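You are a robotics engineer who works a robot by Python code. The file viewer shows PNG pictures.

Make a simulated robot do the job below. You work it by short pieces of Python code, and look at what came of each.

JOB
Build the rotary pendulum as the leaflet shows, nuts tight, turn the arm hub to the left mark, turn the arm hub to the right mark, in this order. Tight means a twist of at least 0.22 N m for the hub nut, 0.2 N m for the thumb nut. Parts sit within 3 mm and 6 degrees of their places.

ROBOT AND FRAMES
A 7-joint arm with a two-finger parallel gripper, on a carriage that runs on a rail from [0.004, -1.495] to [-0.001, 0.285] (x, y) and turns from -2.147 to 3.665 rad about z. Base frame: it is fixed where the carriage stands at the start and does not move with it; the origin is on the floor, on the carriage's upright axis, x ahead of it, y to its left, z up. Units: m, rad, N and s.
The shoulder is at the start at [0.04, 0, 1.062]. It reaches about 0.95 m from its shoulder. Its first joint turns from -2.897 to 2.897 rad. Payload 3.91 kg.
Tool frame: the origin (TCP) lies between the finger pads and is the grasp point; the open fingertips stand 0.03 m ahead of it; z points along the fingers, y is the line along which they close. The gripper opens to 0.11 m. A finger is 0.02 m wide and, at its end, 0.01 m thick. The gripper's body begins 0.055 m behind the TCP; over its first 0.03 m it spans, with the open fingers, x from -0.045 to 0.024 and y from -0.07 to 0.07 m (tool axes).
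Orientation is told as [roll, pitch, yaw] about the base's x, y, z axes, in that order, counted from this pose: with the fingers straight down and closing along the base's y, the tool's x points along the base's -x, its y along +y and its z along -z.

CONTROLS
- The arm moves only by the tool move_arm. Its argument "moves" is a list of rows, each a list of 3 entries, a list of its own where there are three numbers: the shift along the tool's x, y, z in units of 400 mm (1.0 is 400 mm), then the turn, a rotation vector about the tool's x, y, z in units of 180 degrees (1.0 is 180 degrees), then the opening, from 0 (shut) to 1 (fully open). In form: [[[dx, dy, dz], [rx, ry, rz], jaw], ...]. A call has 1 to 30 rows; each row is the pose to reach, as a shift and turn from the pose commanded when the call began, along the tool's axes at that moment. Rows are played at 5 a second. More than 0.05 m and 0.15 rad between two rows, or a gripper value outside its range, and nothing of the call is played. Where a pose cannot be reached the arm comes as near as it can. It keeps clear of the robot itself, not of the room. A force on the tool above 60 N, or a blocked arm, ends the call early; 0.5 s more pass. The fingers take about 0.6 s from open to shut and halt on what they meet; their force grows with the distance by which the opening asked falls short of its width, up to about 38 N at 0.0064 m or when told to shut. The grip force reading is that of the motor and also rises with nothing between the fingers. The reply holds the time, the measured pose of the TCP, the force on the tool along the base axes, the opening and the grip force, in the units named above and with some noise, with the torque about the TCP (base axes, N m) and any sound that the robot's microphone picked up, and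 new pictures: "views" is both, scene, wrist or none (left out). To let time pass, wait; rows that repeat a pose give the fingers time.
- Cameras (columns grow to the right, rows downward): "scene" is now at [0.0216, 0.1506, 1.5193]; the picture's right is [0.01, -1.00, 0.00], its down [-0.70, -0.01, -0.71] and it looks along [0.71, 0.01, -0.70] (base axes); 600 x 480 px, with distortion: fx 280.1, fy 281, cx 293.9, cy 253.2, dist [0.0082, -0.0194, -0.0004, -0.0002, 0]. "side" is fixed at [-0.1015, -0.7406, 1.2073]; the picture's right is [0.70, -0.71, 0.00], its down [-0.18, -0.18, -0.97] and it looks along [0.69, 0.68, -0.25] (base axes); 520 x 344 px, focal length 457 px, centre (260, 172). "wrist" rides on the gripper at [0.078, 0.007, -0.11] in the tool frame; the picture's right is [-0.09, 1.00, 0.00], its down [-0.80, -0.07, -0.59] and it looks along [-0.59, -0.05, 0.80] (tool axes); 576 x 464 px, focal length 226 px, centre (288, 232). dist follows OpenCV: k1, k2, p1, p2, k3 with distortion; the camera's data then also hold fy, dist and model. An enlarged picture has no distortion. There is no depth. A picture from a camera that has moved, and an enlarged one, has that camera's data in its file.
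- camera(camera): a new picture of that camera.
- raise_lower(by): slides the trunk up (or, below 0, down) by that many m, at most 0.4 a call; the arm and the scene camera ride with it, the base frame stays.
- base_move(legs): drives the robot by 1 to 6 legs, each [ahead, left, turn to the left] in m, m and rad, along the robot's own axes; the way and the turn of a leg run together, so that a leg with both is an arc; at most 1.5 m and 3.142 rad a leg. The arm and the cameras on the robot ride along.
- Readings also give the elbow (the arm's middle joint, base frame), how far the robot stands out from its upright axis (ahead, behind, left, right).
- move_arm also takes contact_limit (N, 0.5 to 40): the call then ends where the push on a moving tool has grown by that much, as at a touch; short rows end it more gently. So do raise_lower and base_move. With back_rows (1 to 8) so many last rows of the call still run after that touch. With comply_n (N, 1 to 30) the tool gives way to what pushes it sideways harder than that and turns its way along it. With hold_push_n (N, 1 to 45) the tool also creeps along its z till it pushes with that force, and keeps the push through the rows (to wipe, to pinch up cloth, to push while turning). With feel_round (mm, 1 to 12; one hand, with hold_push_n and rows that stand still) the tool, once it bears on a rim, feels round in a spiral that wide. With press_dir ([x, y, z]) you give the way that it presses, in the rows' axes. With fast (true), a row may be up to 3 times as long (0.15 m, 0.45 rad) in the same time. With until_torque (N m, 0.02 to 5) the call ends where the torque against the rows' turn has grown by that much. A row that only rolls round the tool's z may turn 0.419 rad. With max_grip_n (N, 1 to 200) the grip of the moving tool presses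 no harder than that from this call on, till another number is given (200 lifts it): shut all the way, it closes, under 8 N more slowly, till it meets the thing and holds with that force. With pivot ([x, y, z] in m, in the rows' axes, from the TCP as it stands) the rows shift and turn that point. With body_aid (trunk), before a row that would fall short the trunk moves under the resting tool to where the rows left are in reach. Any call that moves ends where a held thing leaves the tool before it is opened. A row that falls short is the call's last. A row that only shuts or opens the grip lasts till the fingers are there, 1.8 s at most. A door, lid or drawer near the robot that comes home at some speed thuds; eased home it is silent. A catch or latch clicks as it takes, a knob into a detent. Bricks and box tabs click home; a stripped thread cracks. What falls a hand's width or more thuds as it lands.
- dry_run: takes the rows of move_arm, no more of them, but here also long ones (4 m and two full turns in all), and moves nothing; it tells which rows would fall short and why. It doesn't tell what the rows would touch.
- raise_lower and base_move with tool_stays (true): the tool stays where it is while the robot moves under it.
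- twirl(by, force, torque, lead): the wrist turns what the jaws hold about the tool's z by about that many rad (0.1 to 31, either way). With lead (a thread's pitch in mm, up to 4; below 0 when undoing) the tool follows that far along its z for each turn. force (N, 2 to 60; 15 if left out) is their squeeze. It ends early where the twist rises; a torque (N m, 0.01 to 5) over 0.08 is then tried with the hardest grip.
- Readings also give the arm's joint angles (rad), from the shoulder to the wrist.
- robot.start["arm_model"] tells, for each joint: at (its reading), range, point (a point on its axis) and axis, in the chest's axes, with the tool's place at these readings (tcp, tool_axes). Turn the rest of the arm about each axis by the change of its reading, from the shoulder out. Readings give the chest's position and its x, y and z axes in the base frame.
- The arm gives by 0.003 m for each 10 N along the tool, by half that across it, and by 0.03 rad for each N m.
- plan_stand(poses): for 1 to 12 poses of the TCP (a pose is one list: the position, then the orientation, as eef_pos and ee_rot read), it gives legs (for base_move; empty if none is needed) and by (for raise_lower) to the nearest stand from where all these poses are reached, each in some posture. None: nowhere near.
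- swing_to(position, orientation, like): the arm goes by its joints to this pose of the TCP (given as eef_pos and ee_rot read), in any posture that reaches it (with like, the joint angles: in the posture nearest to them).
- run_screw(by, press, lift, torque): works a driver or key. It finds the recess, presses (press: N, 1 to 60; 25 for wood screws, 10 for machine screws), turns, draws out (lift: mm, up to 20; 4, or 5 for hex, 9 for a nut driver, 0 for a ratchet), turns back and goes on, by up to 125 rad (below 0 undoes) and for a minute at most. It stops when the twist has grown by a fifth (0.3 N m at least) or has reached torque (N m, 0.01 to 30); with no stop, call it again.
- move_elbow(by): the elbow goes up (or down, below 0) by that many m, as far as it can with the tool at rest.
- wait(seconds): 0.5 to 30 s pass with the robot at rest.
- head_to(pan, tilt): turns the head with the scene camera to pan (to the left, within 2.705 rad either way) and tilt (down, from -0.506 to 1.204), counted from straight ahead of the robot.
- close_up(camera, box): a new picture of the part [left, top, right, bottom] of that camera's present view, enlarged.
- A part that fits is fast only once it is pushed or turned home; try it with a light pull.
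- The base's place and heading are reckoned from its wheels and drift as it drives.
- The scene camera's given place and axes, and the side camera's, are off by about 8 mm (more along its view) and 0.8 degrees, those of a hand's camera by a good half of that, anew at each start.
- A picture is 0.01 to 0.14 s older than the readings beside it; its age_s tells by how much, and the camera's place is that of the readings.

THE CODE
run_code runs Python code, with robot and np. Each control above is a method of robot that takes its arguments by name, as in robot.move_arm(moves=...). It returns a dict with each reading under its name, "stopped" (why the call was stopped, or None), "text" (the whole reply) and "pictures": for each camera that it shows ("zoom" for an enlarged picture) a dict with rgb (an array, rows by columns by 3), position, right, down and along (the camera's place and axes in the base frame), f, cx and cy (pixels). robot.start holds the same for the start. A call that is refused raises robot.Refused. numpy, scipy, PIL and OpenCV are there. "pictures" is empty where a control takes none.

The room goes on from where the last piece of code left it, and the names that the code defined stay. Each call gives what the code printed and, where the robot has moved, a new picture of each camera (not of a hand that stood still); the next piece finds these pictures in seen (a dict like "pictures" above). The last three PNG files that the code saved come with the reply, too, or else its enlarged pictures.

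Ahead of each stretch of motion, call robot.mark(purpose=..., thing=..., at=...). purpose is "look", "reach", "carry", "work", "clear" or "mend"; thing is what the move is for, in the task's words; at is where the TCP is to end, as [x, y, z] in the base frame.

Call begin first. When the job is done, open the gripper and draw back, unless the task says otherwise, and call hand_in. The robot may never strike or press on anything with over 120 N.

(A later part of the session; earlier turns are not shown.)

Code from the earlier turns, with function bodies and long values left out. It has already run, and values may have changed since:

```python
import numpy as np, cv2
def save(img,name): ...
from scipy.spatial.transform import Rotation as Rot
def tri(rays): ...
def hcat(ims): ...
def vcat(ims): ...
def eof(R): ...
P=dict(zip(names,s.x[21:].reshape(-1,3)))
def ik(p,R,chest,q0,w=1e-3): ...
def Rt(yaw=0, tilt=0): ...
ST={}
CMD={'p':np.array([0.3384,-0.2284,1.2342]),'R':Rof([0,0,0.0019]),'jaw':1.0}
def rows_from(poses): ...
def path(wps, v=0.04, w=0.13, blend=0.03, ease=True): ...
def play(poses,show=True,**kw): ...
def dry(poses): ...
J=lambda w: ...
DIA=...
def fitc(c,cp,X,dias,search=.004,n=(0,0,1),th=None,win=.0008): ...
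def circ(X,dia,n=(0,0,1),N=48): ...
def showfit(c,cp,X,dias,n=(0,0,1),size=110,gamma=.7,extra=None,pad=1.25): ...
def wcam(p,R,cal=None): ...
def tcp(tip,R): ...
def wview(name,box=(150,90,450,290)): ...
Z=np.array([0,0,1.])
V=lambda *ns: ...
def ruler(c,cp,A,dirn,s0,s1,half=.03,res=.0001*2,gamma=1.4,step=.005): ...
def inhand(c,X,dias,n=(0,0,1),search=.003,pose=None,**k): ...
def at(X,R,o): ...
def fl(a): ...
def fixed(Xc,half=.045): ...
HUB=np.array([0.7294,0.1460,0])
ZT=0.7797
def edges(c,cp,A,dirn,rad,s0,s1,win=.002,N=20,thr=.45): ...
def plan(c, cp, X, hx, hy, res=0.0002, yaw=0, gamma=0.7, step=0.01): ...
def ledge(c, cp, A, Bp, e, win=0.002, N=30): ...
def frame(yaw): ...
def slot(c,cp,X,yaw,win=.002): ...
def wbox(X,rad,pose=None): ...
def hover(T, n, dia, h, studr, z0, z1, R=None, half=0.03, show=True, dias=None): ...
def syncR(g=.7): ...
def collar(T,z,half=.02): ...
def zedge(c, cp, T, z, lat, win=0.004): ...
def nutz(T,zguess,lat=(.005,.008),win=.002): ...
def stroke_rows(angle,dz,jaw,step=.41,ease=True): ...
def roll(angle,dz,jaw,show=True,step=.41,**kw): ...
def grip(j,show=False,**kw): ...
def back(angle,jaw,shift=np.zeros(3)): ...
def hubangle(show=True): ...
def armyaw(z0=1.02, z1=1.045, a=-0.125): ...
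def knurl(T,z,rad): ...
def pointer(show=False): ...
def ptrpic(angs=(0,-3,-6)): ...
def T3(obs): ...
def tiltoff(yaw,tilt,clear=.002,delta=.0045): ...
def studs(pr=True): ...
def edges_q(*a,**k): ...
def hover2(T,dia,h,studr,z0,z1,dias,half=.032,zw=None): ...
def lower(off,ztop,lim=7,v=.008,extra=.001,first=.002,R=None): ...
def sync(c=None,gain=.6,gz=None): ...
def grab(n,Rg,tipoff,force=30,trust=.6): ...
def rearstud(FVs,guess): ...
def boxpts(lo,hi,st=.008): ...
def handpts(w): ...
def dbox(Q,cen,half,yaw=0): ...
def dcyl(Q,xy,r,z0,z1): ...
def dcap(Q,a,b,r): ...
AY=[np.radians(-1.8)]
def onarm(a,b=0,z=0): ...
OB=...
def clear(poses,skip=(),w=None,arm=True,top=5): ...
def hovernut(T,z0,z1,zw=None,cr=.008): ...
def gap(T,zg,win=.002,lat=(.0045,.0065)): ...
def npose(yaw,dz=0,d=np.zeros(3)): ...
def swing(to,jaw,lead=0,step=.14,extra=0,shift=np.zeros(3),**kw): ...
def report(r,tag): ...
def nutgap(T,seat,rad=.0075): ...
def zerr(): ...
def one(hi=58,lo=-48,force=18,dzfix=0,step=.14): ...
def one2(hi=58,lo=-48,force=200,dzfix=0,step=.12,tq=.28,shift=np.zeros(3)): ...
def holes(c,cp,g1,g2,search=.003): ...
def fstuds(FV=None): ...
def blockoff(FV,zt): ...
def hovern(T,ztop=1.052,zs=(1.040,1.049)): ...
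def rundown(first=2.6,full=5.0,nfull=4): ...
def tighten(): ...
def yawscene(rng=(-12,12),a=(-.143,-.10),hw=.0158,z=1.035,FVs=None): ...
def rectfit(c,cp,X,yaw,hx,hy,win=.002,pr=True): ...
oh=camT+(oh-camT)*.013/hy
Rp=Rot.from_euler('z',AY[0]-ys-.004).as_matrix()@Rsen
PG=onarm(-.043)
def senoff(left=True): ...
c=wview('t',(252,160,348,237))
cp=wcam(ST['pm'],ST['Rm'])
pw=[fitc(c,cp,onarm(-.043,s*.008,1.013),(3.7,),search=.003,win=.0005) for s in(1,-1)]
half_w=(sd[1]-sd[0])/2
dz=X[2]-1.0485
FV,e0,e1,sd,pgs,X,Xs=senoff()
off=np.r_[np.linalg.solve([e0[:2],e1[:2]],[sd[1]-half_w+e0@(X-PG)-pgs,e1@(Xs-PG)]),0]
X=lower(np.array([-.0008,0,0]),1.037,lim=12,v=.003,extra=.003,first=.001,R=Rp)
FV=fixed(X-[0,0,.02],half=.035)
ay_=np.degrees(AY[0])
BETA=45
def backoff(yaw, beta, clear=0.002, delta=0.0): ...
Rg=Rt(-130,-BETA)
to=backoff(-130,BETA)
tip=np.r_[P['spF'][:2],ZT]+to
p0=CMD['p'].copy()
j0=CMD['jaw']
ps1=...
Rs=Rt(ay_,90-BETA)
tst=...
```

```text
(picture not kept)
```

```python
def RL(yaw,dirn,lean):
    d=frame(np.radians(dirn))[0]; return Rot.from_rotvec(np.cross(-Z,d)*np.radians(lean)).as_matrix()@Rt(yaw,0)
BETA=35
Rg=Rt(-132,-BETA); to=backoff(-132,BETA,clear=.002,delta=.003); tip=np.r_[P['spF'][:2],ZT]+to
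p0=CMD['p'].copy(); j0=CMD['jaw']; CMD['jaw']=J(.046)
Ra_,Rb_=RL(-40,10,12),RL(-95,35,28)
ps1=path([(p0+[0,0,.05],CMD['R'],None),(tcp([.705,.04,1.075],Ra_),Ra_,None),(tcp([.765,-.03,.97],Rb_),Rb_,J(.038)),(tcp(tip+[-.014,-.02,.08],Rg),Rg,J(.033)),(tcp(tip+[0,0,.025],Rg),Rg,None)],blend=.012,w=.14)
clear(ps1); clear([ps1[-1],(tcp(tip,Rg),Rg,J(.033))]); dry(ps1+[(tcp(tip,Rg),Rg,J(.033))])
Rs=Rt(ay_,90-BETA); Rc_,Rd_=RL(-95,30,35),RL(-50,10,42)
tst=ps1[::2]+[(tcp(tip,Rg),Rg,0.2),(tcp(tip+[-.02,-.03,.08],Rg),Rg,0.2),(tcp([.68,-.05,.95],Rc_),Rc_,.2),(tcp([.56,.04,1.01],Rd_),Rd_,.2)]+[(tcp(onarm(a,0,1.013),Rs),Rs,.2) for a in(-.225,-.2,-.153)]
dry(tst); clear(tst[-6:],skip=['spF'])
for a in(-.225,-.153): print(ik(tcp(onarm(a,0,1.013),Rs),Rs,ST['chest'],np.array([-.2,.2,0,2.3,0,-.3,0])))
CMD['jaw']=j0
save(np.zeros((8,8,3),np.uint8),"f.png")
```

```text
clear: [('fing-senON', 7, 0), ('fing-blockON', 9, 0), ('fing-nutF2', 17, 0), ('fing-spF', 18, 20), ('fing-base', 22, 20)] of 21 q [ 0.18  1.28 -0.08  0.77  0.78  0.91  1.67]
clear: [('fing-table', 2, 1), ('fing-spF', 3, 1), ('fing-base', 8, 1), ('fing-posts', 28, 1), ('cam-plate', 32, 1)] of 2 q [0.22 1.32 0.02 0.75 0.68 0.87 1.69]
every row is in reach
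every row is in reach
clear: [('fing-blockON', 2, 5), ('fing-bar', 11, 5), ('fing-nutF1', 15, 5), ('fing-fstuds', 22, 5), ('body-blockON', 42, 5)] of 6 q [ 0.47  0.33  0.84  2.31  0.95 -0.62 -0.81]
(array([-0.3677,  0.0965,  0.0068,  2.4991,  0.8349, -0.5132, -0.4896]), np.float64(2.1876049828363883e-05))
(array([-0.4554,  0.2344, -0.1854,  2.3063,  0.7254, -0.4093, -0.4343]), np.float64(2.3180756345727752e-05))
at 479 s; pictures: scene, wrist, side, f.png
```

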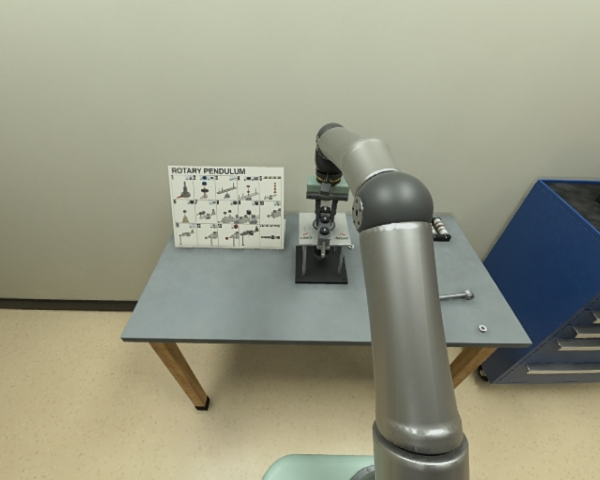

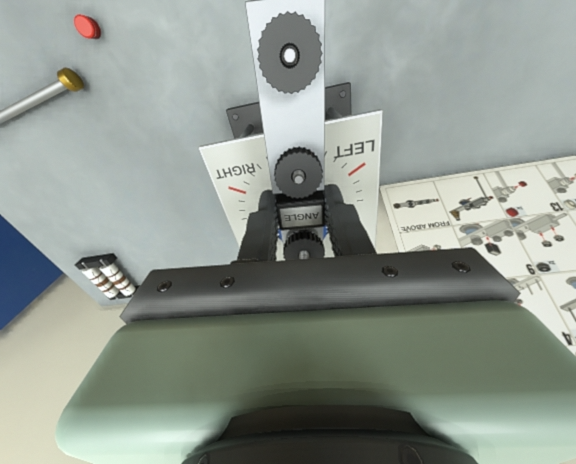

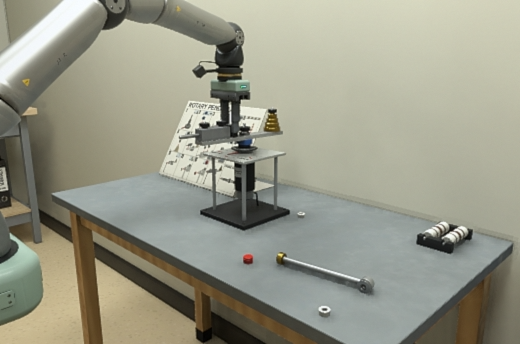

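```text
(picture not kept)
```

```python
robot.mark(purpose="clear",thing="angle sensor",at=fl(CMD['p']+[0,0,.05]))
grip(J(.046))
robot.mark(purpose="reach",thing="white spacer",at=fl(tcp(tip,Rg)))
play(ps1)
DIA['spF']=DIA['spN']=(10.6,19.4)
oh,im=grab('spF',Rg,to,force=35); Rpick=ST['Rm'].copy(); save(im,"f.png")
```

```text
t=484.7 p=[0.8127 0.012  0.8378] rot=[-0.004  0.609 -2.311] F=[-0.5, 0.6, -0.9] T=[0.0, 0.03, 0.0] w=0.0335 g=0.0 chest=[0.0001 0.0744 1.0614] stop=None
    ["joints allow a turn about the tool's z of: [1.396, -5.061]"]
    meas-cmd mm [-2.1  0.2  0.5] mrad [ 0.8  3.7 -4.9] q [ 0.185  1.265 -0.077  0.791  0.78   0.906  1.672]
[-2.1 -0.4 -0. ]
seen off [1.6 0.5 0. ] [10.62 20.14] 0.97
[-0.3  0.2 -1.5]
t=486.4 p=[0.8168 0.0128 0.8104] rot=[-0.006  0.608 -2.31 ] F=[-0.2, -0.8, -0.5] T=[0.0, -0.03, 0.03] w=0.0186 g=38.4 chest=[0.0002 0.0744 1.0614] stop=None
    ['mean force: [-0.12, -0.01, -0.68]', "joints allow a turn about the tool's z of: [1.396, -5.061]"]
    meas-cmd mm [ 0.6  0.3 -1. ] mrad [ 1.2  5.6 -2.7] q [ 0.185  1.328 -0.073  0.735  0.782  0.897  1.672]
[-0.1  0.1 -0.6]
in hand [-3.04 -0.01 24.31] dia [10.63 20.11] q 0.8 at [0.8237 0.021  0.7895]
at 486 s; pictures: scene, wrist, side, f.png
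```

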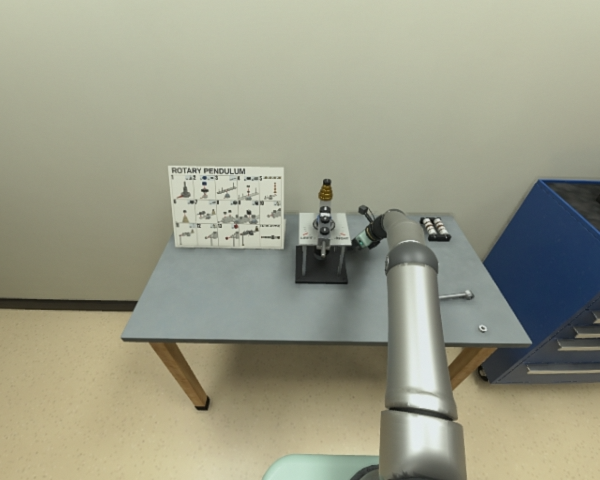

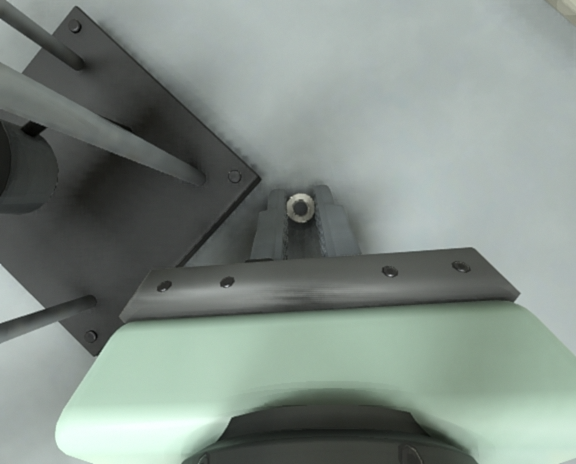

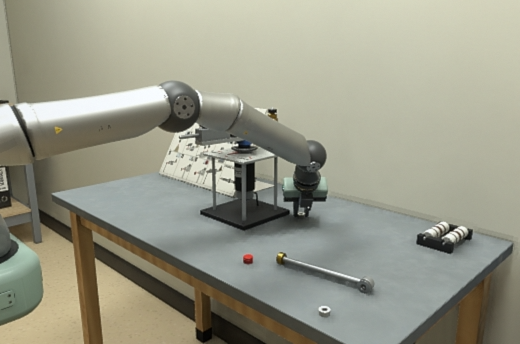

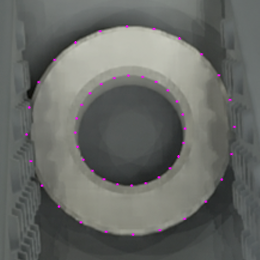

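```python
OB.pop('spF')
y=yawscene(a=(-.144,-.138)); print('arm yaw',y,yawscene(a=(-.11,-.09)))
nt=Rpick.T@(-Z); print('axis in hand',nt)
def Rshaft(nt):
    R=Rt(np.degrees(AY[0]),90-BETA); u=frame(AY[0])[0]; a=R@nt; v=np.cross(a,u); return Rot.from_rotvec(v).as_matrix()@R
Rs=Rshaft(nt); ZS=1.020
robot.mark(purpose="carry",thing="white spacer",at=fl(at(onarm(-.155,0,ZS),Rs,oh)))
p0=CMD['p'].copy()
ps=path([(p0+[-.006,-.012,.04],Rg,None),(p0+[-.03,-.04,.09],RL(-125,45,35),None),(tcp([.68,-.05,.96],Rc_),Rc_,None),(tcp([.54,.06,1.01],Rd_),Rd_,None),(at(onarm(-.235,-.015,ZS),Rs,oh),Rshaft(nt),None),(at(onarm(-.232,0,ZS),Rs,oh),Rs,None),(at(onarm(-.219,0,ZS),Rs,oh),Rs,None)],blend=.014,w=.14)
clear(ps,w=.02); dry(ps)
play(ps); print(sync())
def shaftview(T0=None):
    X=ST['pm']+ST['Rm']@oh; u,b,_=frame(AY[0]); print('by readings',(frame(AY[0])@(X-onarm(0,0,ZS))*1e3).round(2))
    FV=fixed(onarm(-.185,0,ZS),half=.05); c=wview('t',(252,165,348,243)); cp=wcam(ST['pm'],ST['Rm'])
    return X,FV,(c,cp)
X,FV,WV=shaftview()
u=frame(AY[0])[0]
save(hcat([np.rot90(ruler(*FV[0],onarm(0,0,ZS),u,-.245,-.135,half=.025,res=.00015),-1),WV[0]["rgb"]]),"f.png")
```

```text
arm yaw -4.8000000000001535 -4.680000000000156
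axis in hand [-0.5709  0.0047  0.821 ]
clear: [('fing-blockON', 14, 21), ('fing-table', 20, 0), ('fing-base', 23, 0), ('fing-posts', 38, 0), ('cam-plate', 38, 0)] of 22 q [-1.64  0.53 -1.46  2.48  2.86  0.33 -2.28]
every row is in reach
t=491.4 p=[0.489 0.169 1.033] rot=[ 0.001 -0.964 -0.088] F=[0.4, 0.1, -0.9] T=[-0.03, -0.02, -0.06] w=0.0186 g=37.8 chest=[-0.      0.0744  1.0615] stop=None
    ["joints allow a turn about the tool's z of: [4.712, -2.269]"]
    meas-cmd mm [-0.6  2.3  1.6] mrad [ 0.5 -0.9  3. ] q [ 0.717  0.251  1.161  2.475  0.981 -0.689 -0.75 ]
[-0.1  1.1  1. ]
by readings [-219.11    0.68    0.58]
at 491 s; pictures: scene, wrist, side, f.png
```

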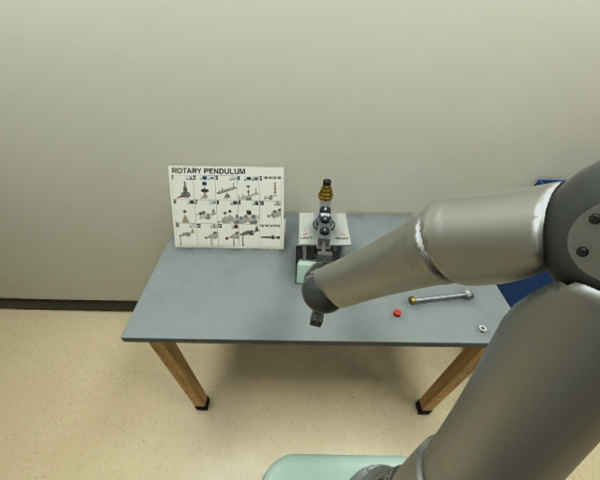

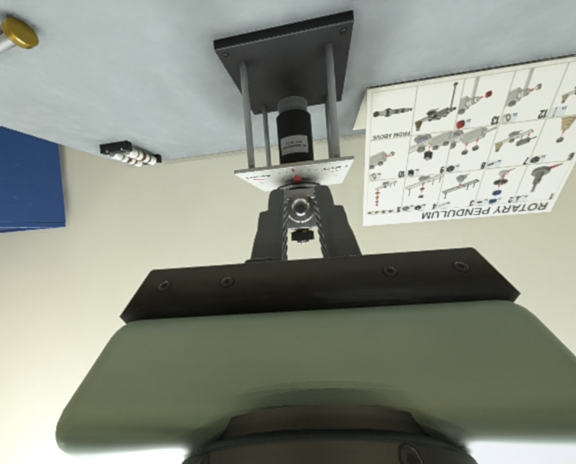

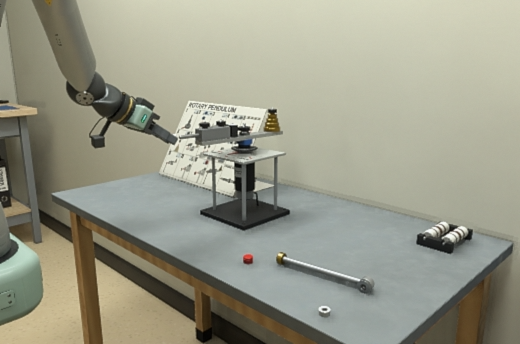

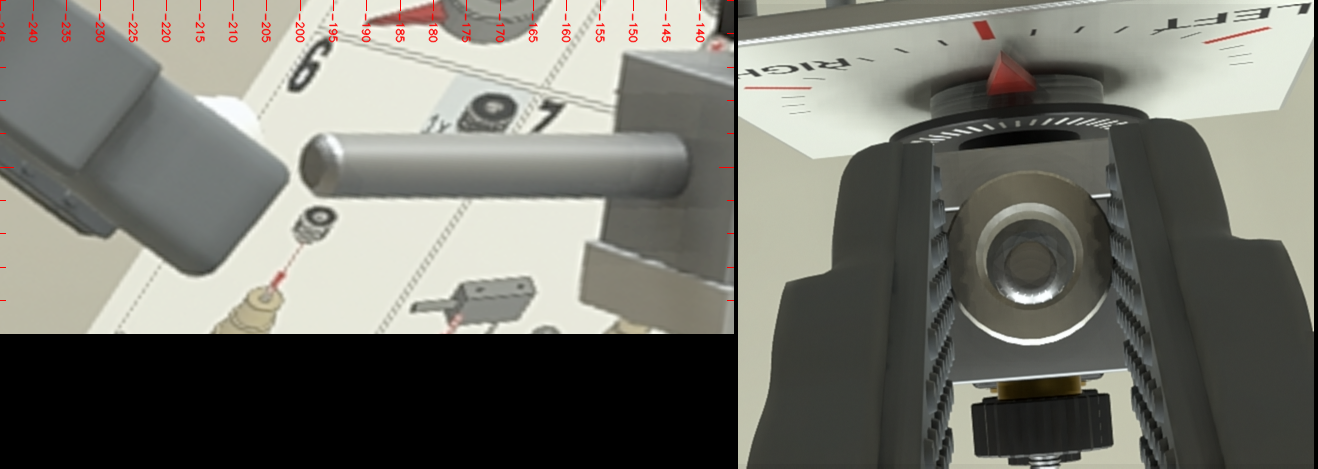

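```python
ATIP=-.1975
def boreoff(X,WV,dias=(10.6,19.4)):
    u=frame(AY[0])[0]; n=ST['Rm']@nt
    Xs,d,q=fitc(*WV,X,dias,search=.001,n=n); Tt,d2,q2=fitc(*WV,onarm(ATIP,0,ZS),(5.8,),search=.003,n=u,win=.0006)
    print('part',((Xs-X)*1e3).round(2),d.round(2),round(q,2),'tip',d2.round(2),round(q2,2),(frame(AY[0])@(Tt-onarm(ATIP,0,ZS))*1e3).round(2))
    o=frame(AY[0])@(Xs-Tt); print('offset along, left, up',(o*1e3).round(2),'axis err deg',np.degrees(frame(AY[0])@n)[1:].round(2))
    im=showfit(*WV,Xs,d,n=n,size=330,extra=circ(Tt,d2[0],u,16)); return frame(AY[0]).T@(o*[0,1,1]),im
off,im=boreoff(X,WV)
print(edges(*FV[0],onarm(0,0,ZS),u,.0049,-.19,-.175,win=.0012)[1:],edges(*FV[0],onarm(0,0,ZS),u,.0049,-.17,-.155,win=.0012)[1:])
save(im,"f.png")
```

```text
part [-0.   -0.04 -0.16] [10.58 19.21] 0.51 tip [6.97] 0.91 [-0.    0.66  0.21]
offset along, left, up [-21.61  -0.02   0.22] axis err deg [0.1  0.03]
   right= [-0.02 -0.19 -0.98] left edge -0.18 (0.008) right edge -0.19 (0.023)
   right= [-0.02 -0.19 -0.98] left edge -0.13 (0.009) right edge -0.14 (0.024)
(np.float64(-0.00017910955337807535), np.float64(-0.00018550213828682875)) (np.float64(-0.0001310464891791348), np.float64(-0.00014480685889720936))
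at 491 s; pictures: f.png
```

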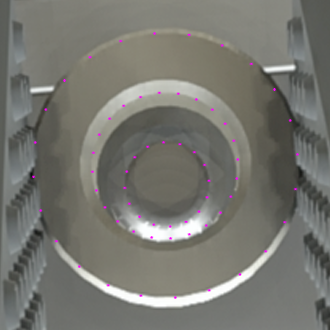

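```python
def slide(off,aend,lim=8,v=.007,extra=.0015,first=.003,o=None):
    u=frame(AY[0])[0]; X=ST['pm']+ST['Rm']@(oh if o is None else o); L=aend-(X-HUB)@u+extra; p0=CMD['p'].copy(); R=CMD['R']; j=CMD['jaw']
    ps=[(p0-off*.7+u*first*.4,R,j),(p0-off+u*first,R,j)]; s_=first
    for st in [.004,.004,.004,.005]+[v]*30:
        if s_>=L-1e-6: break
        s_=min(L,s_+st); ps.append((p0-off+u*s_,R,j))
    r=play(ps,contact_limit=lim); print(sync())
    X=ST['pm']+ST['Rm']@(oh if o is None else o); print('part at',(frame(AY[0])@(X-onarm(0,0,ZS))*1e3).round(2)); return X
def sidepic(a0=-.225,a1=-.125,half=.025):
    FV=fixed(onarm((a0+a1)/2,0,ZS),half=.05); return np.rot90(ruler(*FV[0],onarm(0,0,ZS),frame(AY[0])[0],a0,a1,half=half,res=.00015),-1),FV
X=slide(off*0,-.155)
im,FV=sidepic(); save(im,"f.png")
```

```text
t=495.1 p=[0.5547 0.1625 1.0318] rot=[ 0.001 -0.965 -0.088] F=[-1.4, -0.5, 2.4] T=[0.0, -0.07, -0.02] w=0.0186 g=38.0 chest=[-0.      0.0742  1.061 ] stop=None
    ["joints allow a turn about the tool's z of: [5.061, -2.269]"]
    meas-cmd mm [-0.2  0.8 -0.2] mrad [ 0.4 -1.9  3. ] q [ 0.639  0.424  1.059  2.297  0.993 -0.719 -0.922]
[ 0.1  0.6 -0.7]
part at [-153.43    1.05    0.18]
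at 495 s; pictures: scene, wrist, side, f.png
```

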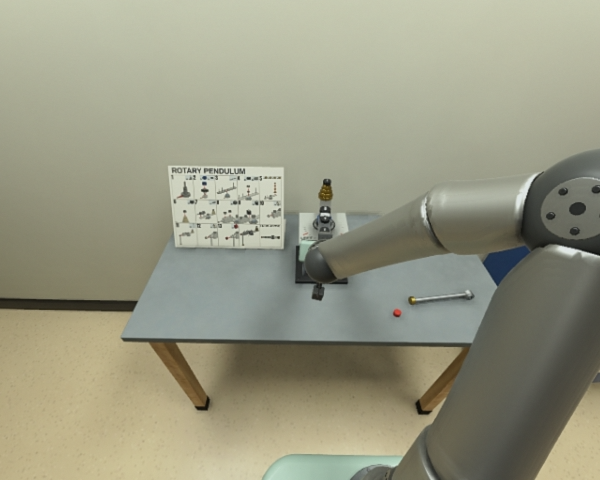

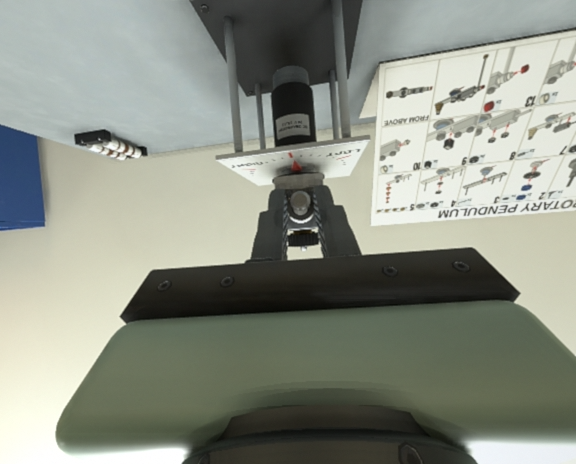

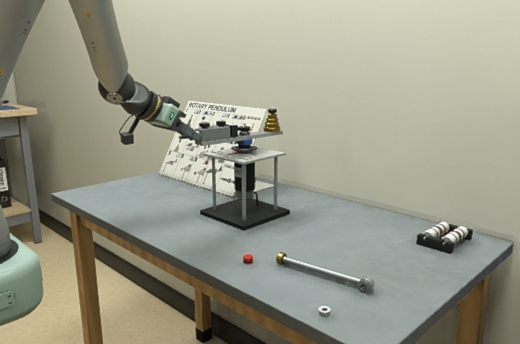

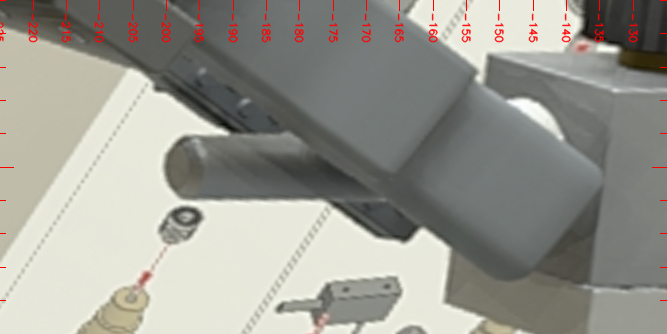

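```python
FVp=fixed(np.array([.58,-.235,.79]),half=.13)
VV=V('scene','scene1','side','w0','w1','w2')
A1=np.array([.592,-.2943,.7925]);A2=np.array([.5712,-.1638,.7935])
for it in range(2):
    dr=(A2-A1)/np.linalg.norm(A2-A1); out=[]
    for A in(A1,A2):
        E=[];b=[]
        for v in VV:
            e,l,r_=edges_q(*v,A,dr,.006,-.012,.012,win=.0016 if it==0 else .001); 
            if abs(l-r_)<.0007: E.append(e); b.append((l+r_)/2)
        out.append(A+np.linalg.lstsq(np.array(E),np.array(b),rcond=1e-3)[0]); 
        if it: print(len(E),out[-1])
    A1,A2=out
dr=(A2-A1)/np.linalg.norm(A2-A1); yd=np.arctan2(dr[1],dr[0]); print(dr,np.degrees(yd))
print('now',[np.round(np.array(edges_q(*v,A,dr,.006,-.012,.012,win=.0012)[1:])*1e3,2) for v in FVp for A in(A1,A2)])
nb=np.array([np.sin(yd),-np.cos(yd),0]); print('bore axis (to the block)',nb)
HC=A1-dr*.0365
fs=[]
for v in V('scene1','side','w0'):
    Xf,d,q=fitc(*v,HC-nb*.016,(12,25),search=.004,n=nb); fs.append((v[1][1],(Xf-v[1][1])/np.linalg.norm(Xf-v[1][1]))); print(d.round(1),round(q,2))
Xf=tri(fs); print('ring face',Xf,'from the rod axis',(Xf-A1)@nb,(Xf-A1)@dr,(Xf-A1)@np.cross(nb,dr))
HC=A1+dr*((Xf-A1)@dr)
save(hcat([showfit(*v,Xf,(12,25),n=nb,size=260,pad=1.9,extra=circ(HC+nb*.008,26,nb,24)) for v in V('scene1','side','w0','w2')]),"f.png")
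```

```text
1 [ 0.5918 -0.2943  0.7924]
1 [ 0.571  -0.1638  0.7934]
[-0.1572  0.9875  0.0077] 99.04441738120127
now [array([ 0.3 , -1.11]), array([-0.51, -1.2 ]), array([ 0.1, -1.2]), array([-0.1, -1.2])]
bore axis (to the block) [0.9876 0.1572 0.    ]
[11.8 25.4] 0.62
[12.2 25.2] 0.74
[11.4 25.5] 0.57
ring face [ 0.5818 -0.3304  0.7928] from the rod axis -0.015571702774699964 -0.033994567807410905 0.0006726033731038416
at 495 s; pictures: f.png
```

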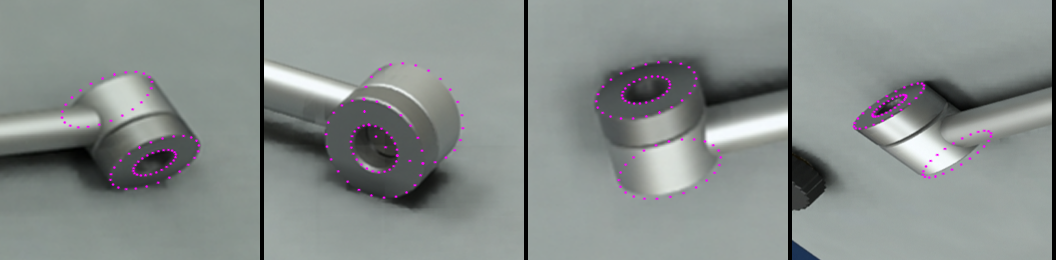

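```python
OB['sp1']=lambda Q:dcap(Q,onarm(-.15,0,ZS),onarm(-.1501,0,ZS),.010)
OB['blockON']=lambda Q:np.minimum(dbox(Q,onarm(-.1025,0,1.02),np.array([.0425,.016,.015]),AY[0]),dcap(Q,onarm(-.145,0,1.02),onarm(-.194,0,1.02),.005))
OB['pend']=lambda Q:np.minimum(np.minimum(dcap(Q,HC,HC+dr*.19,.006),dcap(Q,HC-nb*.01,HC+nb*.003,.0145)),dcap(Q,HC+dr*.19,HC+dr*.193,.0155))
LAM=30; SG=.085; G=HC+dr*SG; Rg=Rt(np.degrees(yd),LAM); tg=(G[2]-(ZT+.003)-.01*np.sin(np.radians(LAM)))/np.cos(np.radians(LAM)); tip=G+Rg[:,2]*tg; print(G,tg)
u=frame(AY[0])[0]
robot.mark(purpose="clear",thing="white spacer",at=fl(CMD['p']-u*.04+[0,0,.04]))
grip(J(.034))
p0=CMD['p'].copy(); R1=RL(25,10,38); R2=RL(68,60,26)
ps=path([(p0-u*.018+[0,0,.008],CMD['R'],None),(p0-u*.05+[0,0,.045],CMD['R'],None),(tcp([.52,.03,1.05],R1),R1,None),(tcp([.56,-.16,.97],R2),R2,J(.036)),(tcp(tip+[0,0,.09],Rg),Rg,None),(tcp(tip+[0,0,.03],Rg),Rg,None)],blend=.012,w=.14)
clear(ps); clear([(tcp(tip,Rg),Rg,J(.036))],arm=False); dry(ps+[(tcp(tip,Rg),Rg,J(.036))])
im,FV=sidepic(); save(im,"f.png")
```

```text
[ 0.5838 -0.244   0.7928] 0.005895072273137836
clear: [('fing-blockON', 11, 0), ('fing-sp1', 13, 0), ('fing-pend', 21, 18), ('fing-nutF1', 27, 0), ('fing-bar', 28, 0)] of 19 q [ 0.81  1.26  0.42  0.81 -0.03  1.47 -2.32]
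clear: [('fing-table', 3, 0), ('fing-pend', 12, 0), ('body-pend', 48, 0), ('body-table', 70, 0), ('cam-pend', 70, 0)] of 1 q [ 0.64  0.42  1.06  2.3   1.   -0.71 -0.93]
every row is in reach
at 496 s; pictures: scene, wrist, side, f.png
```

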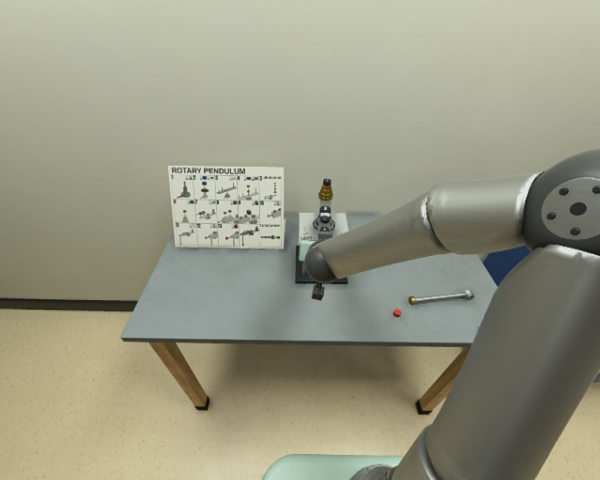

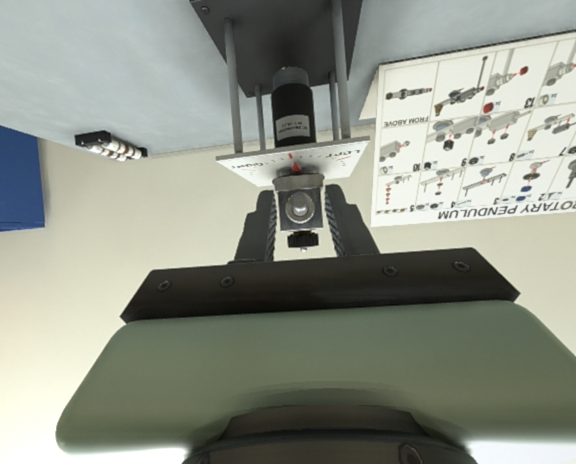

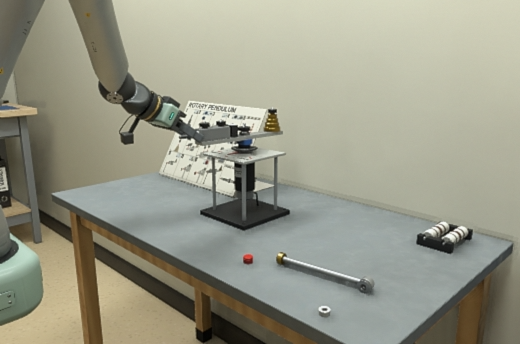

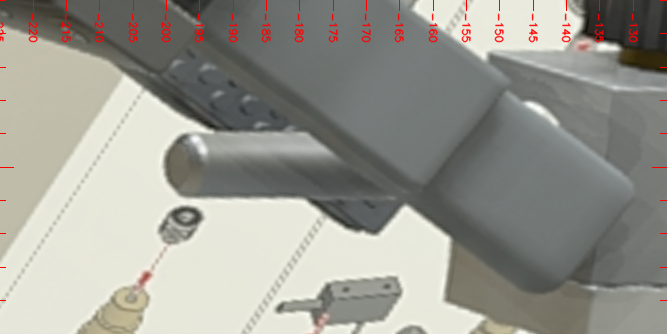

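```python
play(ps[:3],show=False) if False else None
robot.mark(purpose="reach",thing="pendulum",at=fl(tcp(tip,Rg)))
play(ps); pc=CMD['p'].copy(); print(sync())
c=wview('t',(220,40,380,250)); cp=wcam(ST['pm'],ST['Rm'])
o=[edges(c,cp,HC,dr,.006,a,a+.02,win=.0025) for a in(.018,.06,.10)]
save(np.rot90(plan(c,cp,HC+dr*.06,.085,.028,yaw=yd,res=.00015),-1),"f.png")
```

```text
t=502.7 p=[ 0.5843 -0.255   0.8408] rot=[ 0.003 -0.526  1.727] F=[-0.1, -0.6, -0.2] T=[0.0, 0.02, -0.01] w=0.0359 g=0.0 chest=[-0.0001  0.0737  1.0637] stop=None
    ["joints allow a turn about the tool's z of: [5.236, -0.873]"]
    meas-cmd mm [-1.4  1.  -3.1] mrad [ 2.   2.9 -0.1] q [-2.168 -1.398 -2.201  0.812 -0.524  1.527 -2.122]
[-1.  -0.2 -4. ]
   right= [0.99 0.16 0.  ] left edge 0.09 (0.028) right edge 0.05 (0.030)
   right= [0.99 0.16 0.  ] left edge 0.31 (0.012) right edge 0.23 (0.019)
   right= [0.99 0.16 0.  ] left edge 0.51 (0.007) right edge 0.38 (0.009)
at 503 s; pictures: scene, wrist, side, f.png
```

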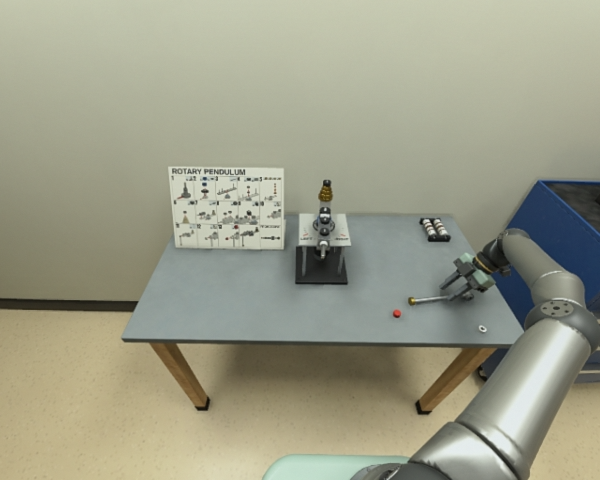

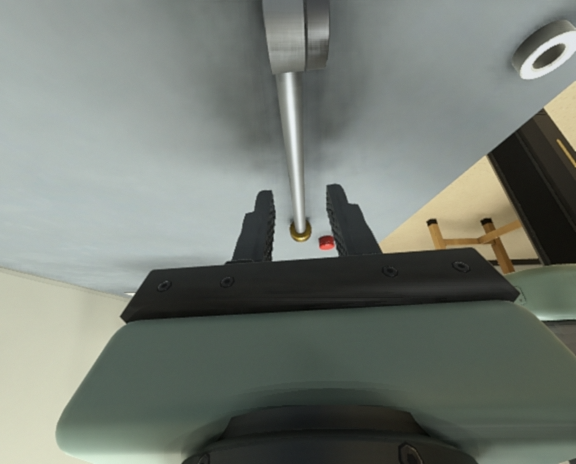

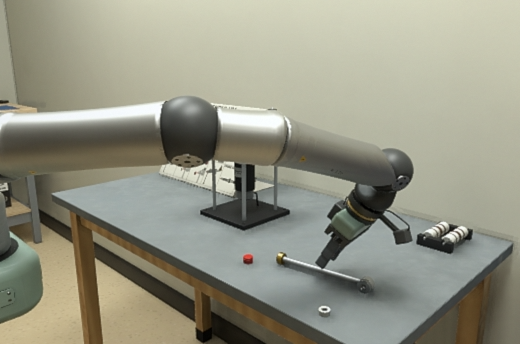

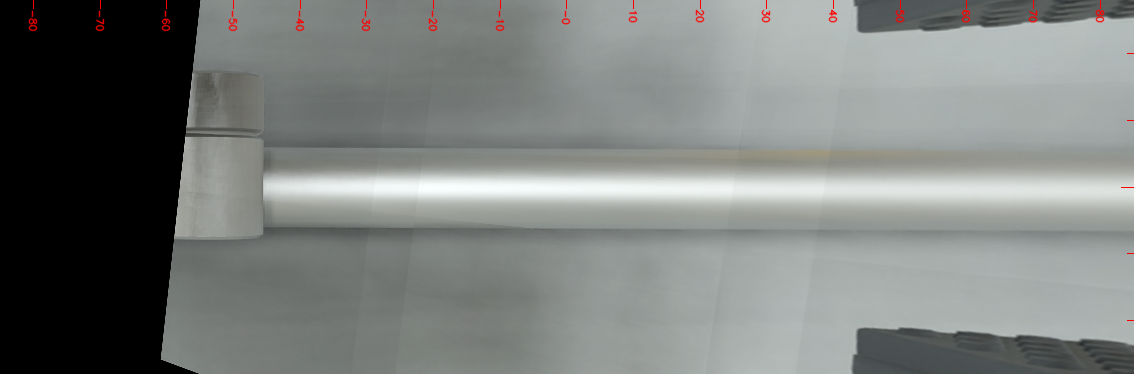

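```python
y=yawscene(a=(-.144,-.138)); print('arm yaw',y); AY[0]=np.radians(-4.9+0)
CMD['p']=pc+.7*(CMD['p']-pc)
ohp=Rg.T@(HC-tcp(tip,Rg)); print('head in hand',ohp*1e3)
def Rpend(tilt,yaw): return Rt(yaw,tilt)
Rf=Rt(90+np.degrees(AY[0]),LAM-90)
def viaG(g,R): return np.array(g)-R@(Rg.T@(G-tcp(tip,Rg)))
def carrypath():
    Ra,Rb,Rc=Rt(96,12),Rt(92,-25),Rt(88,-55)
    return [(viaG(G+[0,0,.04],Rg),Rg,None),(viaG([.54,-.20,.90],Ra),Ra,None),(viaG([.46,-.07,.95],Rb),Rb,None),(viaG([.435,.07,.945],Rc),Rc,None),(at(onarm(-.275,0,ZS),Rf,ohp),Rf,None),(at(onarm(-.222,0,ZS),Rf,ohp),Rf,None)]
sv=dict(CMD); CMD.update(p=tcp(tip,Rg),R=Rg,jaw=.11); ps=path(carrypath(),blend=.02,v=.036,w=.12); CMD.update(sv)
tst=[(tcp(tip,Rg),Rg,.3)]+ps+[(at(onarm(-.163,0,ZS),Rf,ohp),Rf,.11)]
print(len(tst)); dry(tst)
q_=ST['q'].copy(); ST['q']=np.array([.81,1.26,.42,.81,-.03,1.47,-2.32]); clear(tst[2:],skip=['pend'],w=.012,top=7); ST['q']=q_
print(robot.dry_run.__doc__)
save(np.zeros((8,8,3),np.uint8),"f.png")
```

```text
arm yaw -4.840000000000153
head in hand [ 73.9354  -0.     -17.5302]
22
would fall short: row 18, 19, 20, 21, 22 (row 18: joint 1, 6 at its end (1 is at the shoulder); short by 0.03 m and 0.035 rad; another posture of the arm reaches the last pose; with body_aid the robot looks for a place from which the rows are in reach)
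clear: [('body-plate', 8, 19), ('body-blockON', 20, 14), ('body-posts', 22, 19), ('fing-bar', 32, 19), ('body-bar', 39, 19), ('fing-blockON', 42, 19), ('wrist-blockON', 45, 12)] of 20 q [-0.41  0.92  0.11  1.4  -0.88  1.62 -0.63]
None
at 503 s; pictures: scene, wrist, side, f.png
```

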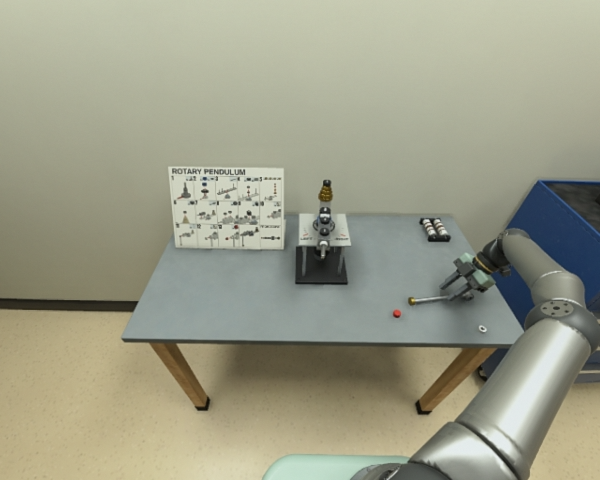

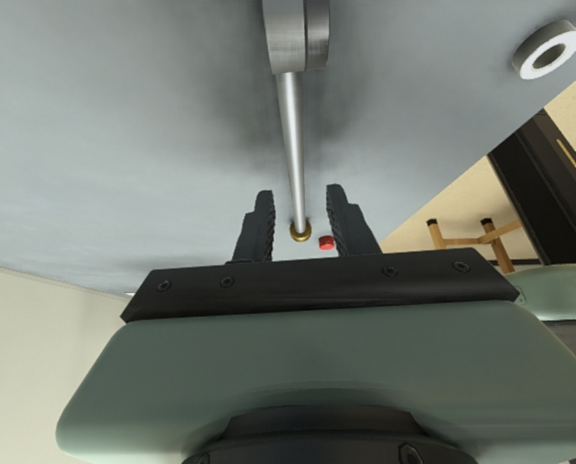

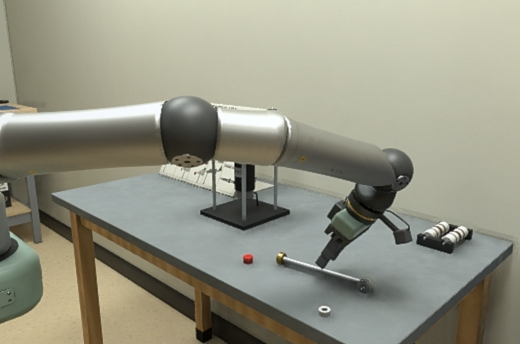

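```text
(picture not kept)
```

```python
def dry2(poses):
    if len(poses)>30: poses=[poses[int(i)] for i in np.linspace(0,len(poses)-1,30).round()]
    r=robot.dry_run(moves=rows_from(poses)); return r
def cand(x,y,z,tilt=0,yaw=92):
    Ra,Rb,Rc=Rt(96,18),Rt(yaw,tilt),Rt(88,-50)
    return [(viaG(G+[0,0,.04],Rg),Rg,None),(viaG([.52,-.19,.91],Ra),Ra,None),(viaG([x,y,z],Rb),Rb,None),(viaG([.41,.06,.96],Rc),Rc,None),(at(onarm(-.275,0,ZS),Rf,ohp),Rf,None),(at(onarm(-.222,0,ZS),Rf,ohp),Rf,None)]
for a in[(.36,0.0,1.0,0),(.33,0.02,1.0,0),(.35,0.02,1.08,0),(.33,-.03,1.0,-15),(.30,0.0,1.0,-10),(.38,0.0,1.12,-10),(.34,-.08,1.04,0)]:
    sv=dict(CMD); CMD.update(p=tcp(tip,Rg),R=Rg,jaw=.11); ps=path(cand(*a),blend=.02,v=.04,w=.13); CMD.update(sv)
    r=dry2([(tcp(tip,Rg),Rg,.3)]+ps+[(at(onarm(-.163,0,ZS),Rf,ohp),Rf,.11)]); print(a,len(ps),r['text'][:130])
print({k:v for k,v in r.items() if k!='pictures'})
save(np.zeros((8,8,3),np.uint8),"f.png")
```

```text
(0.36, 0.0, 1.0, 0) 24 every row is in reach
(0.33, 0.02, 1.0, 0) 24 every row is in reach
(0.35, 0.02, 1.08, 0) 25 every row is in reach
(0.33, -0.03, 1.0, -15) 22 every row is in reach
(0.3, 0.0, 1.0, -10) 23 every row is in reach
(0.38, 0.0, 1.12, -10) 24 every row is in reach
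(0.34, -0.08, 1.04, 0) 23 every row is in reach
{'stopped': None, 'text': 'every row is in reach', 'every row is in reach': ''}
at 503 s; pictures: scene, wrist, side, f.png
```

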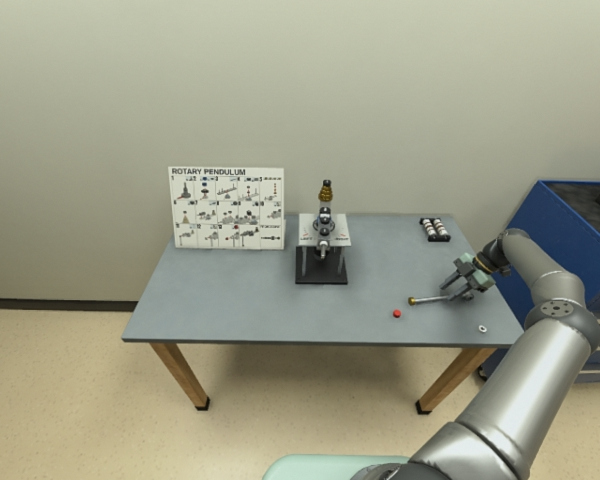

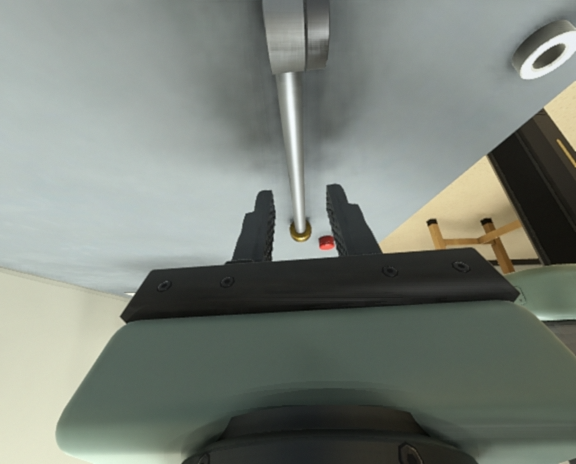

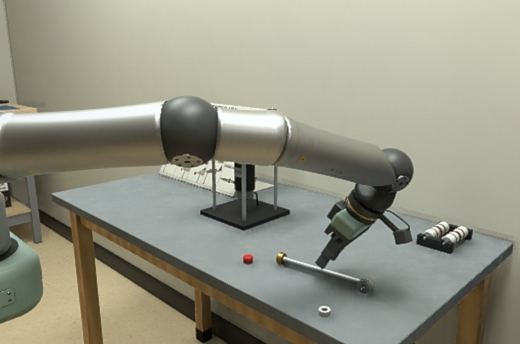

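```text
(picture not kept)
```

```python
tip2=tip+nb*.0003
play(path([(tcp(tip2,Rg),Rg,None)],v=.012),show=False); print(sync())
play([(CMD['p'],CMD['R'],0.0)],max_grip_n=200); print(sync(gain=.4))
c=wview('g_pend',(230,10,370,250)); cp=wcam(ST['pm'],ST['Rm'])
o=[edges(c,cp,HC,dr,.006,a,a+.02,win=.0025) for a in(.018,.05,.10)]
oh_=[edges(c,cp,HC,nb,.013,a,a+.005,win=.003) for a in(-.0145,-.006,.001)]
save(np.rot90(plan(c,cp,HC+dr*.04,.065,.028,yaw=yd,res=.00015),-1),"f.png")
```

```text
[ 0.7  0.4 -0.5]
t=504.3 p=[ 0.5861 -0.256   0.8141] rot=[ 0.001 -0.524  1.727] F=[-0.8, -0.5, 0.0] T=[0.08, 0.02, 0.03] w=0.0108 g=38.2 chest=[-0.0003  0.0737  1.0637] stop=None
    ['mean force: [-0.25, -0.02, 0.38]', "joints allow a turn about the tool's z of: [5.236, -0.873]"]
    meas-cmd mm [-0.3 -0.2  0.5] mrad [ 0.3  0.9 -1.2] q [-2.18  -1.443 -2.204  0.787 -0.543  1.504 -2.135]
[ 0.2  0.1 -0.1]
   right= [ 0.99  0.16 -0.02] left edge 0.60 (0.063) right edge 0.49 (0.075)
   right= [ 0.99  0.16 -0.02] left edge 0.72 (0.064) right edge 0.60 (0.075)
   right= [ 0.99  0.16 -0.02] left edge -0.34 (0.020) right edge 1.60 (0.018)
   right= [ 0.13 -0.84 -0.52] left edge 0.81 (0.027) right edge 0.70 (0.145)
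   right= [ 0.13 -0.84 -0.52] left edge 0.85 (0.048) right edge 0.74 (0.169)
   right= [ 0.13 -0.84 -0.52] left edge 0.86 (0.029) right edge 0.75 (0.157)
at 504 s; pictures: scene, wrist, side, f.png
```

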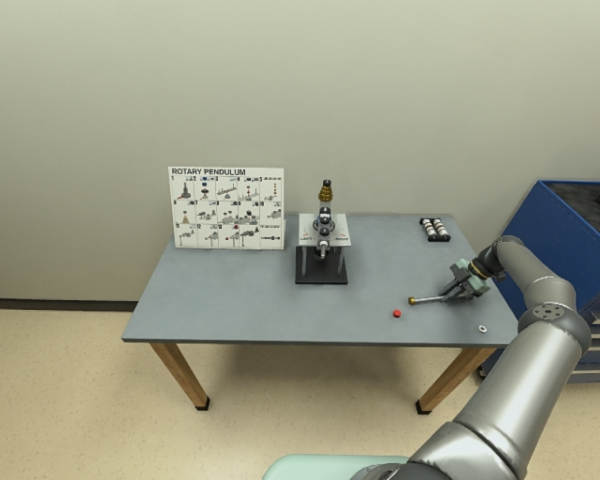

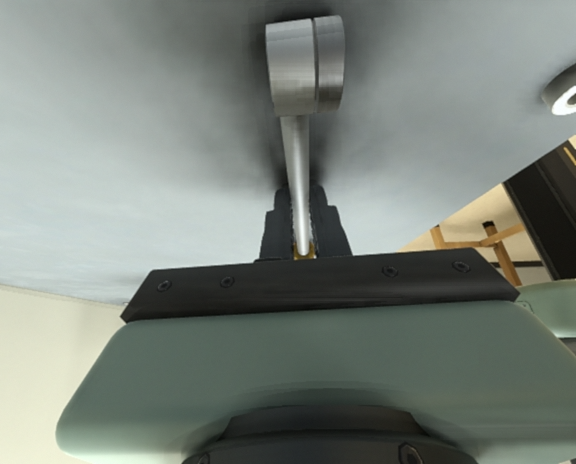

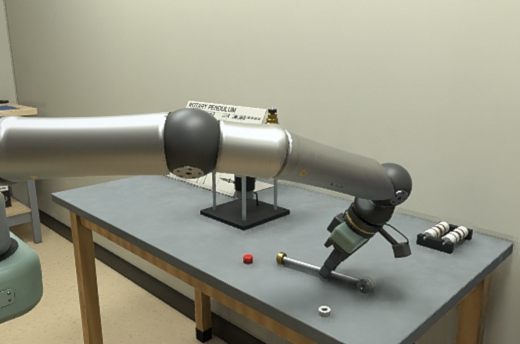

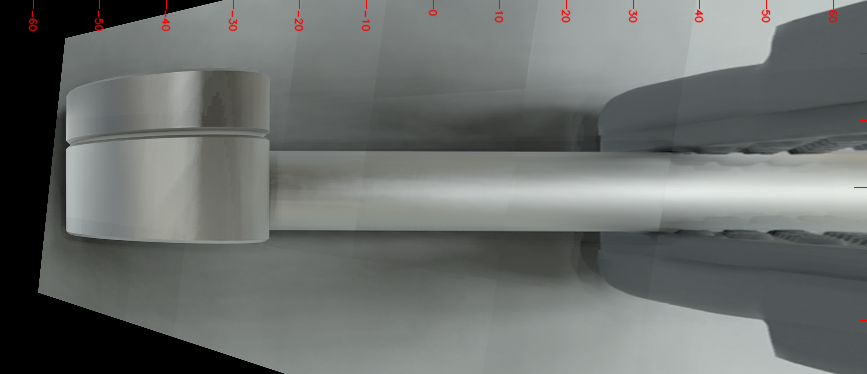

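```python
Hh=HC+nb*.00055+np.array([.13,-.84,-.52])*.00078; Hh=cp[1]+(Hh-cp[1])*26/25.9
ohp=ST['Rm'].T@(Hh-ST['pm']); nbt=ST['Rm'].T@nb; drt=ST['Rm'].T@dr; print(ohp*1e3,nbt,drt)
u=frame(AY[0])[0]
Rf=Rot.align_vectors([u,-Z],[nbt,drt],weights=[10,1])[0].as_matrix(); print(np.degrees(eof(Rf)))
OB.pop('pend'); oh=ohp
robot.mark(purpose="carry",thing="pendulum",at=fl(at(onarm(-.163,0,ZS),Rf,ohp)))
ps=path(cand(.36,0.0,1.0,0),blend=.02,v=.036,w=.12)
print(len(ps)); r=dry2(ps[:29]+[(at(onarm(-.163,0,ZS),Rf,ohp),Rf,0)]); print(r['text'])
pts=np.array([ohp+drt*s_ for s_ in np.linspace(0,.2,21)])
print('pendulum clearance',sorted([(round(min(f(pts@R.T+p).min() for p,R,j in ps[2:])*1e3-16),n) for n,f in OB.items()])[:4])
if 'every row' in r['text'] and len(ps)<=30:
    play(ps); print(sync())
    X=ST['pm']+ST['Rm']@ohp; print((frame(AY[0])@(X-onarm(0,0,ZS))*1e3).round(2))
    im,FV=sidepic(-.255,-.135,half=.03); c=wview('t',(150,0,420,140)); cp=wcam(ST['pm'],ST['Rm'])
    save(vcat([im,np.rot90(ruler(c,cp,onarm(0,0,ZS),u,-.255,-.135,half=.022,res=.00015),-1)]),"f.png")
```

```text
[ 74.6555   0.2046 -17.6573] [-0.0011 -1.     -0.0016] [-0.8693  0.0001  0.4943]
[-0.0128 60.3735 84.9783]
26
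every row is in reach
pendulum clearance [(7, 'blockON'), (24, 'table'), (46, 'sp1'), (48, 'cap')]
t=510.0 p=[0.5105 0.1857 0.9488] rot=[0.001 1.053 1.482] F=[-0.7, 0.1, -1.2] T=[0.04, 0.0, 0.0] w=0.0108 g=38.2 chest=[-0.0002  0.0744  1.061 ] stop=None
    ["joints allow a turn about the tool's z of: [4.712, -2.269]"]
    meas-cmd mm [ 0.2 -0.7  2.4] mrad [ 0.8  0.5 -2.2] q [-1.192  1.138 -1.051  1.613 -0.04   1.264 -1.176]
[ 0.4 -0.6  2.5]
[-221.65   -0.47    2.13]
at 510 s; pictures: scene, wrist, side, f.png
```

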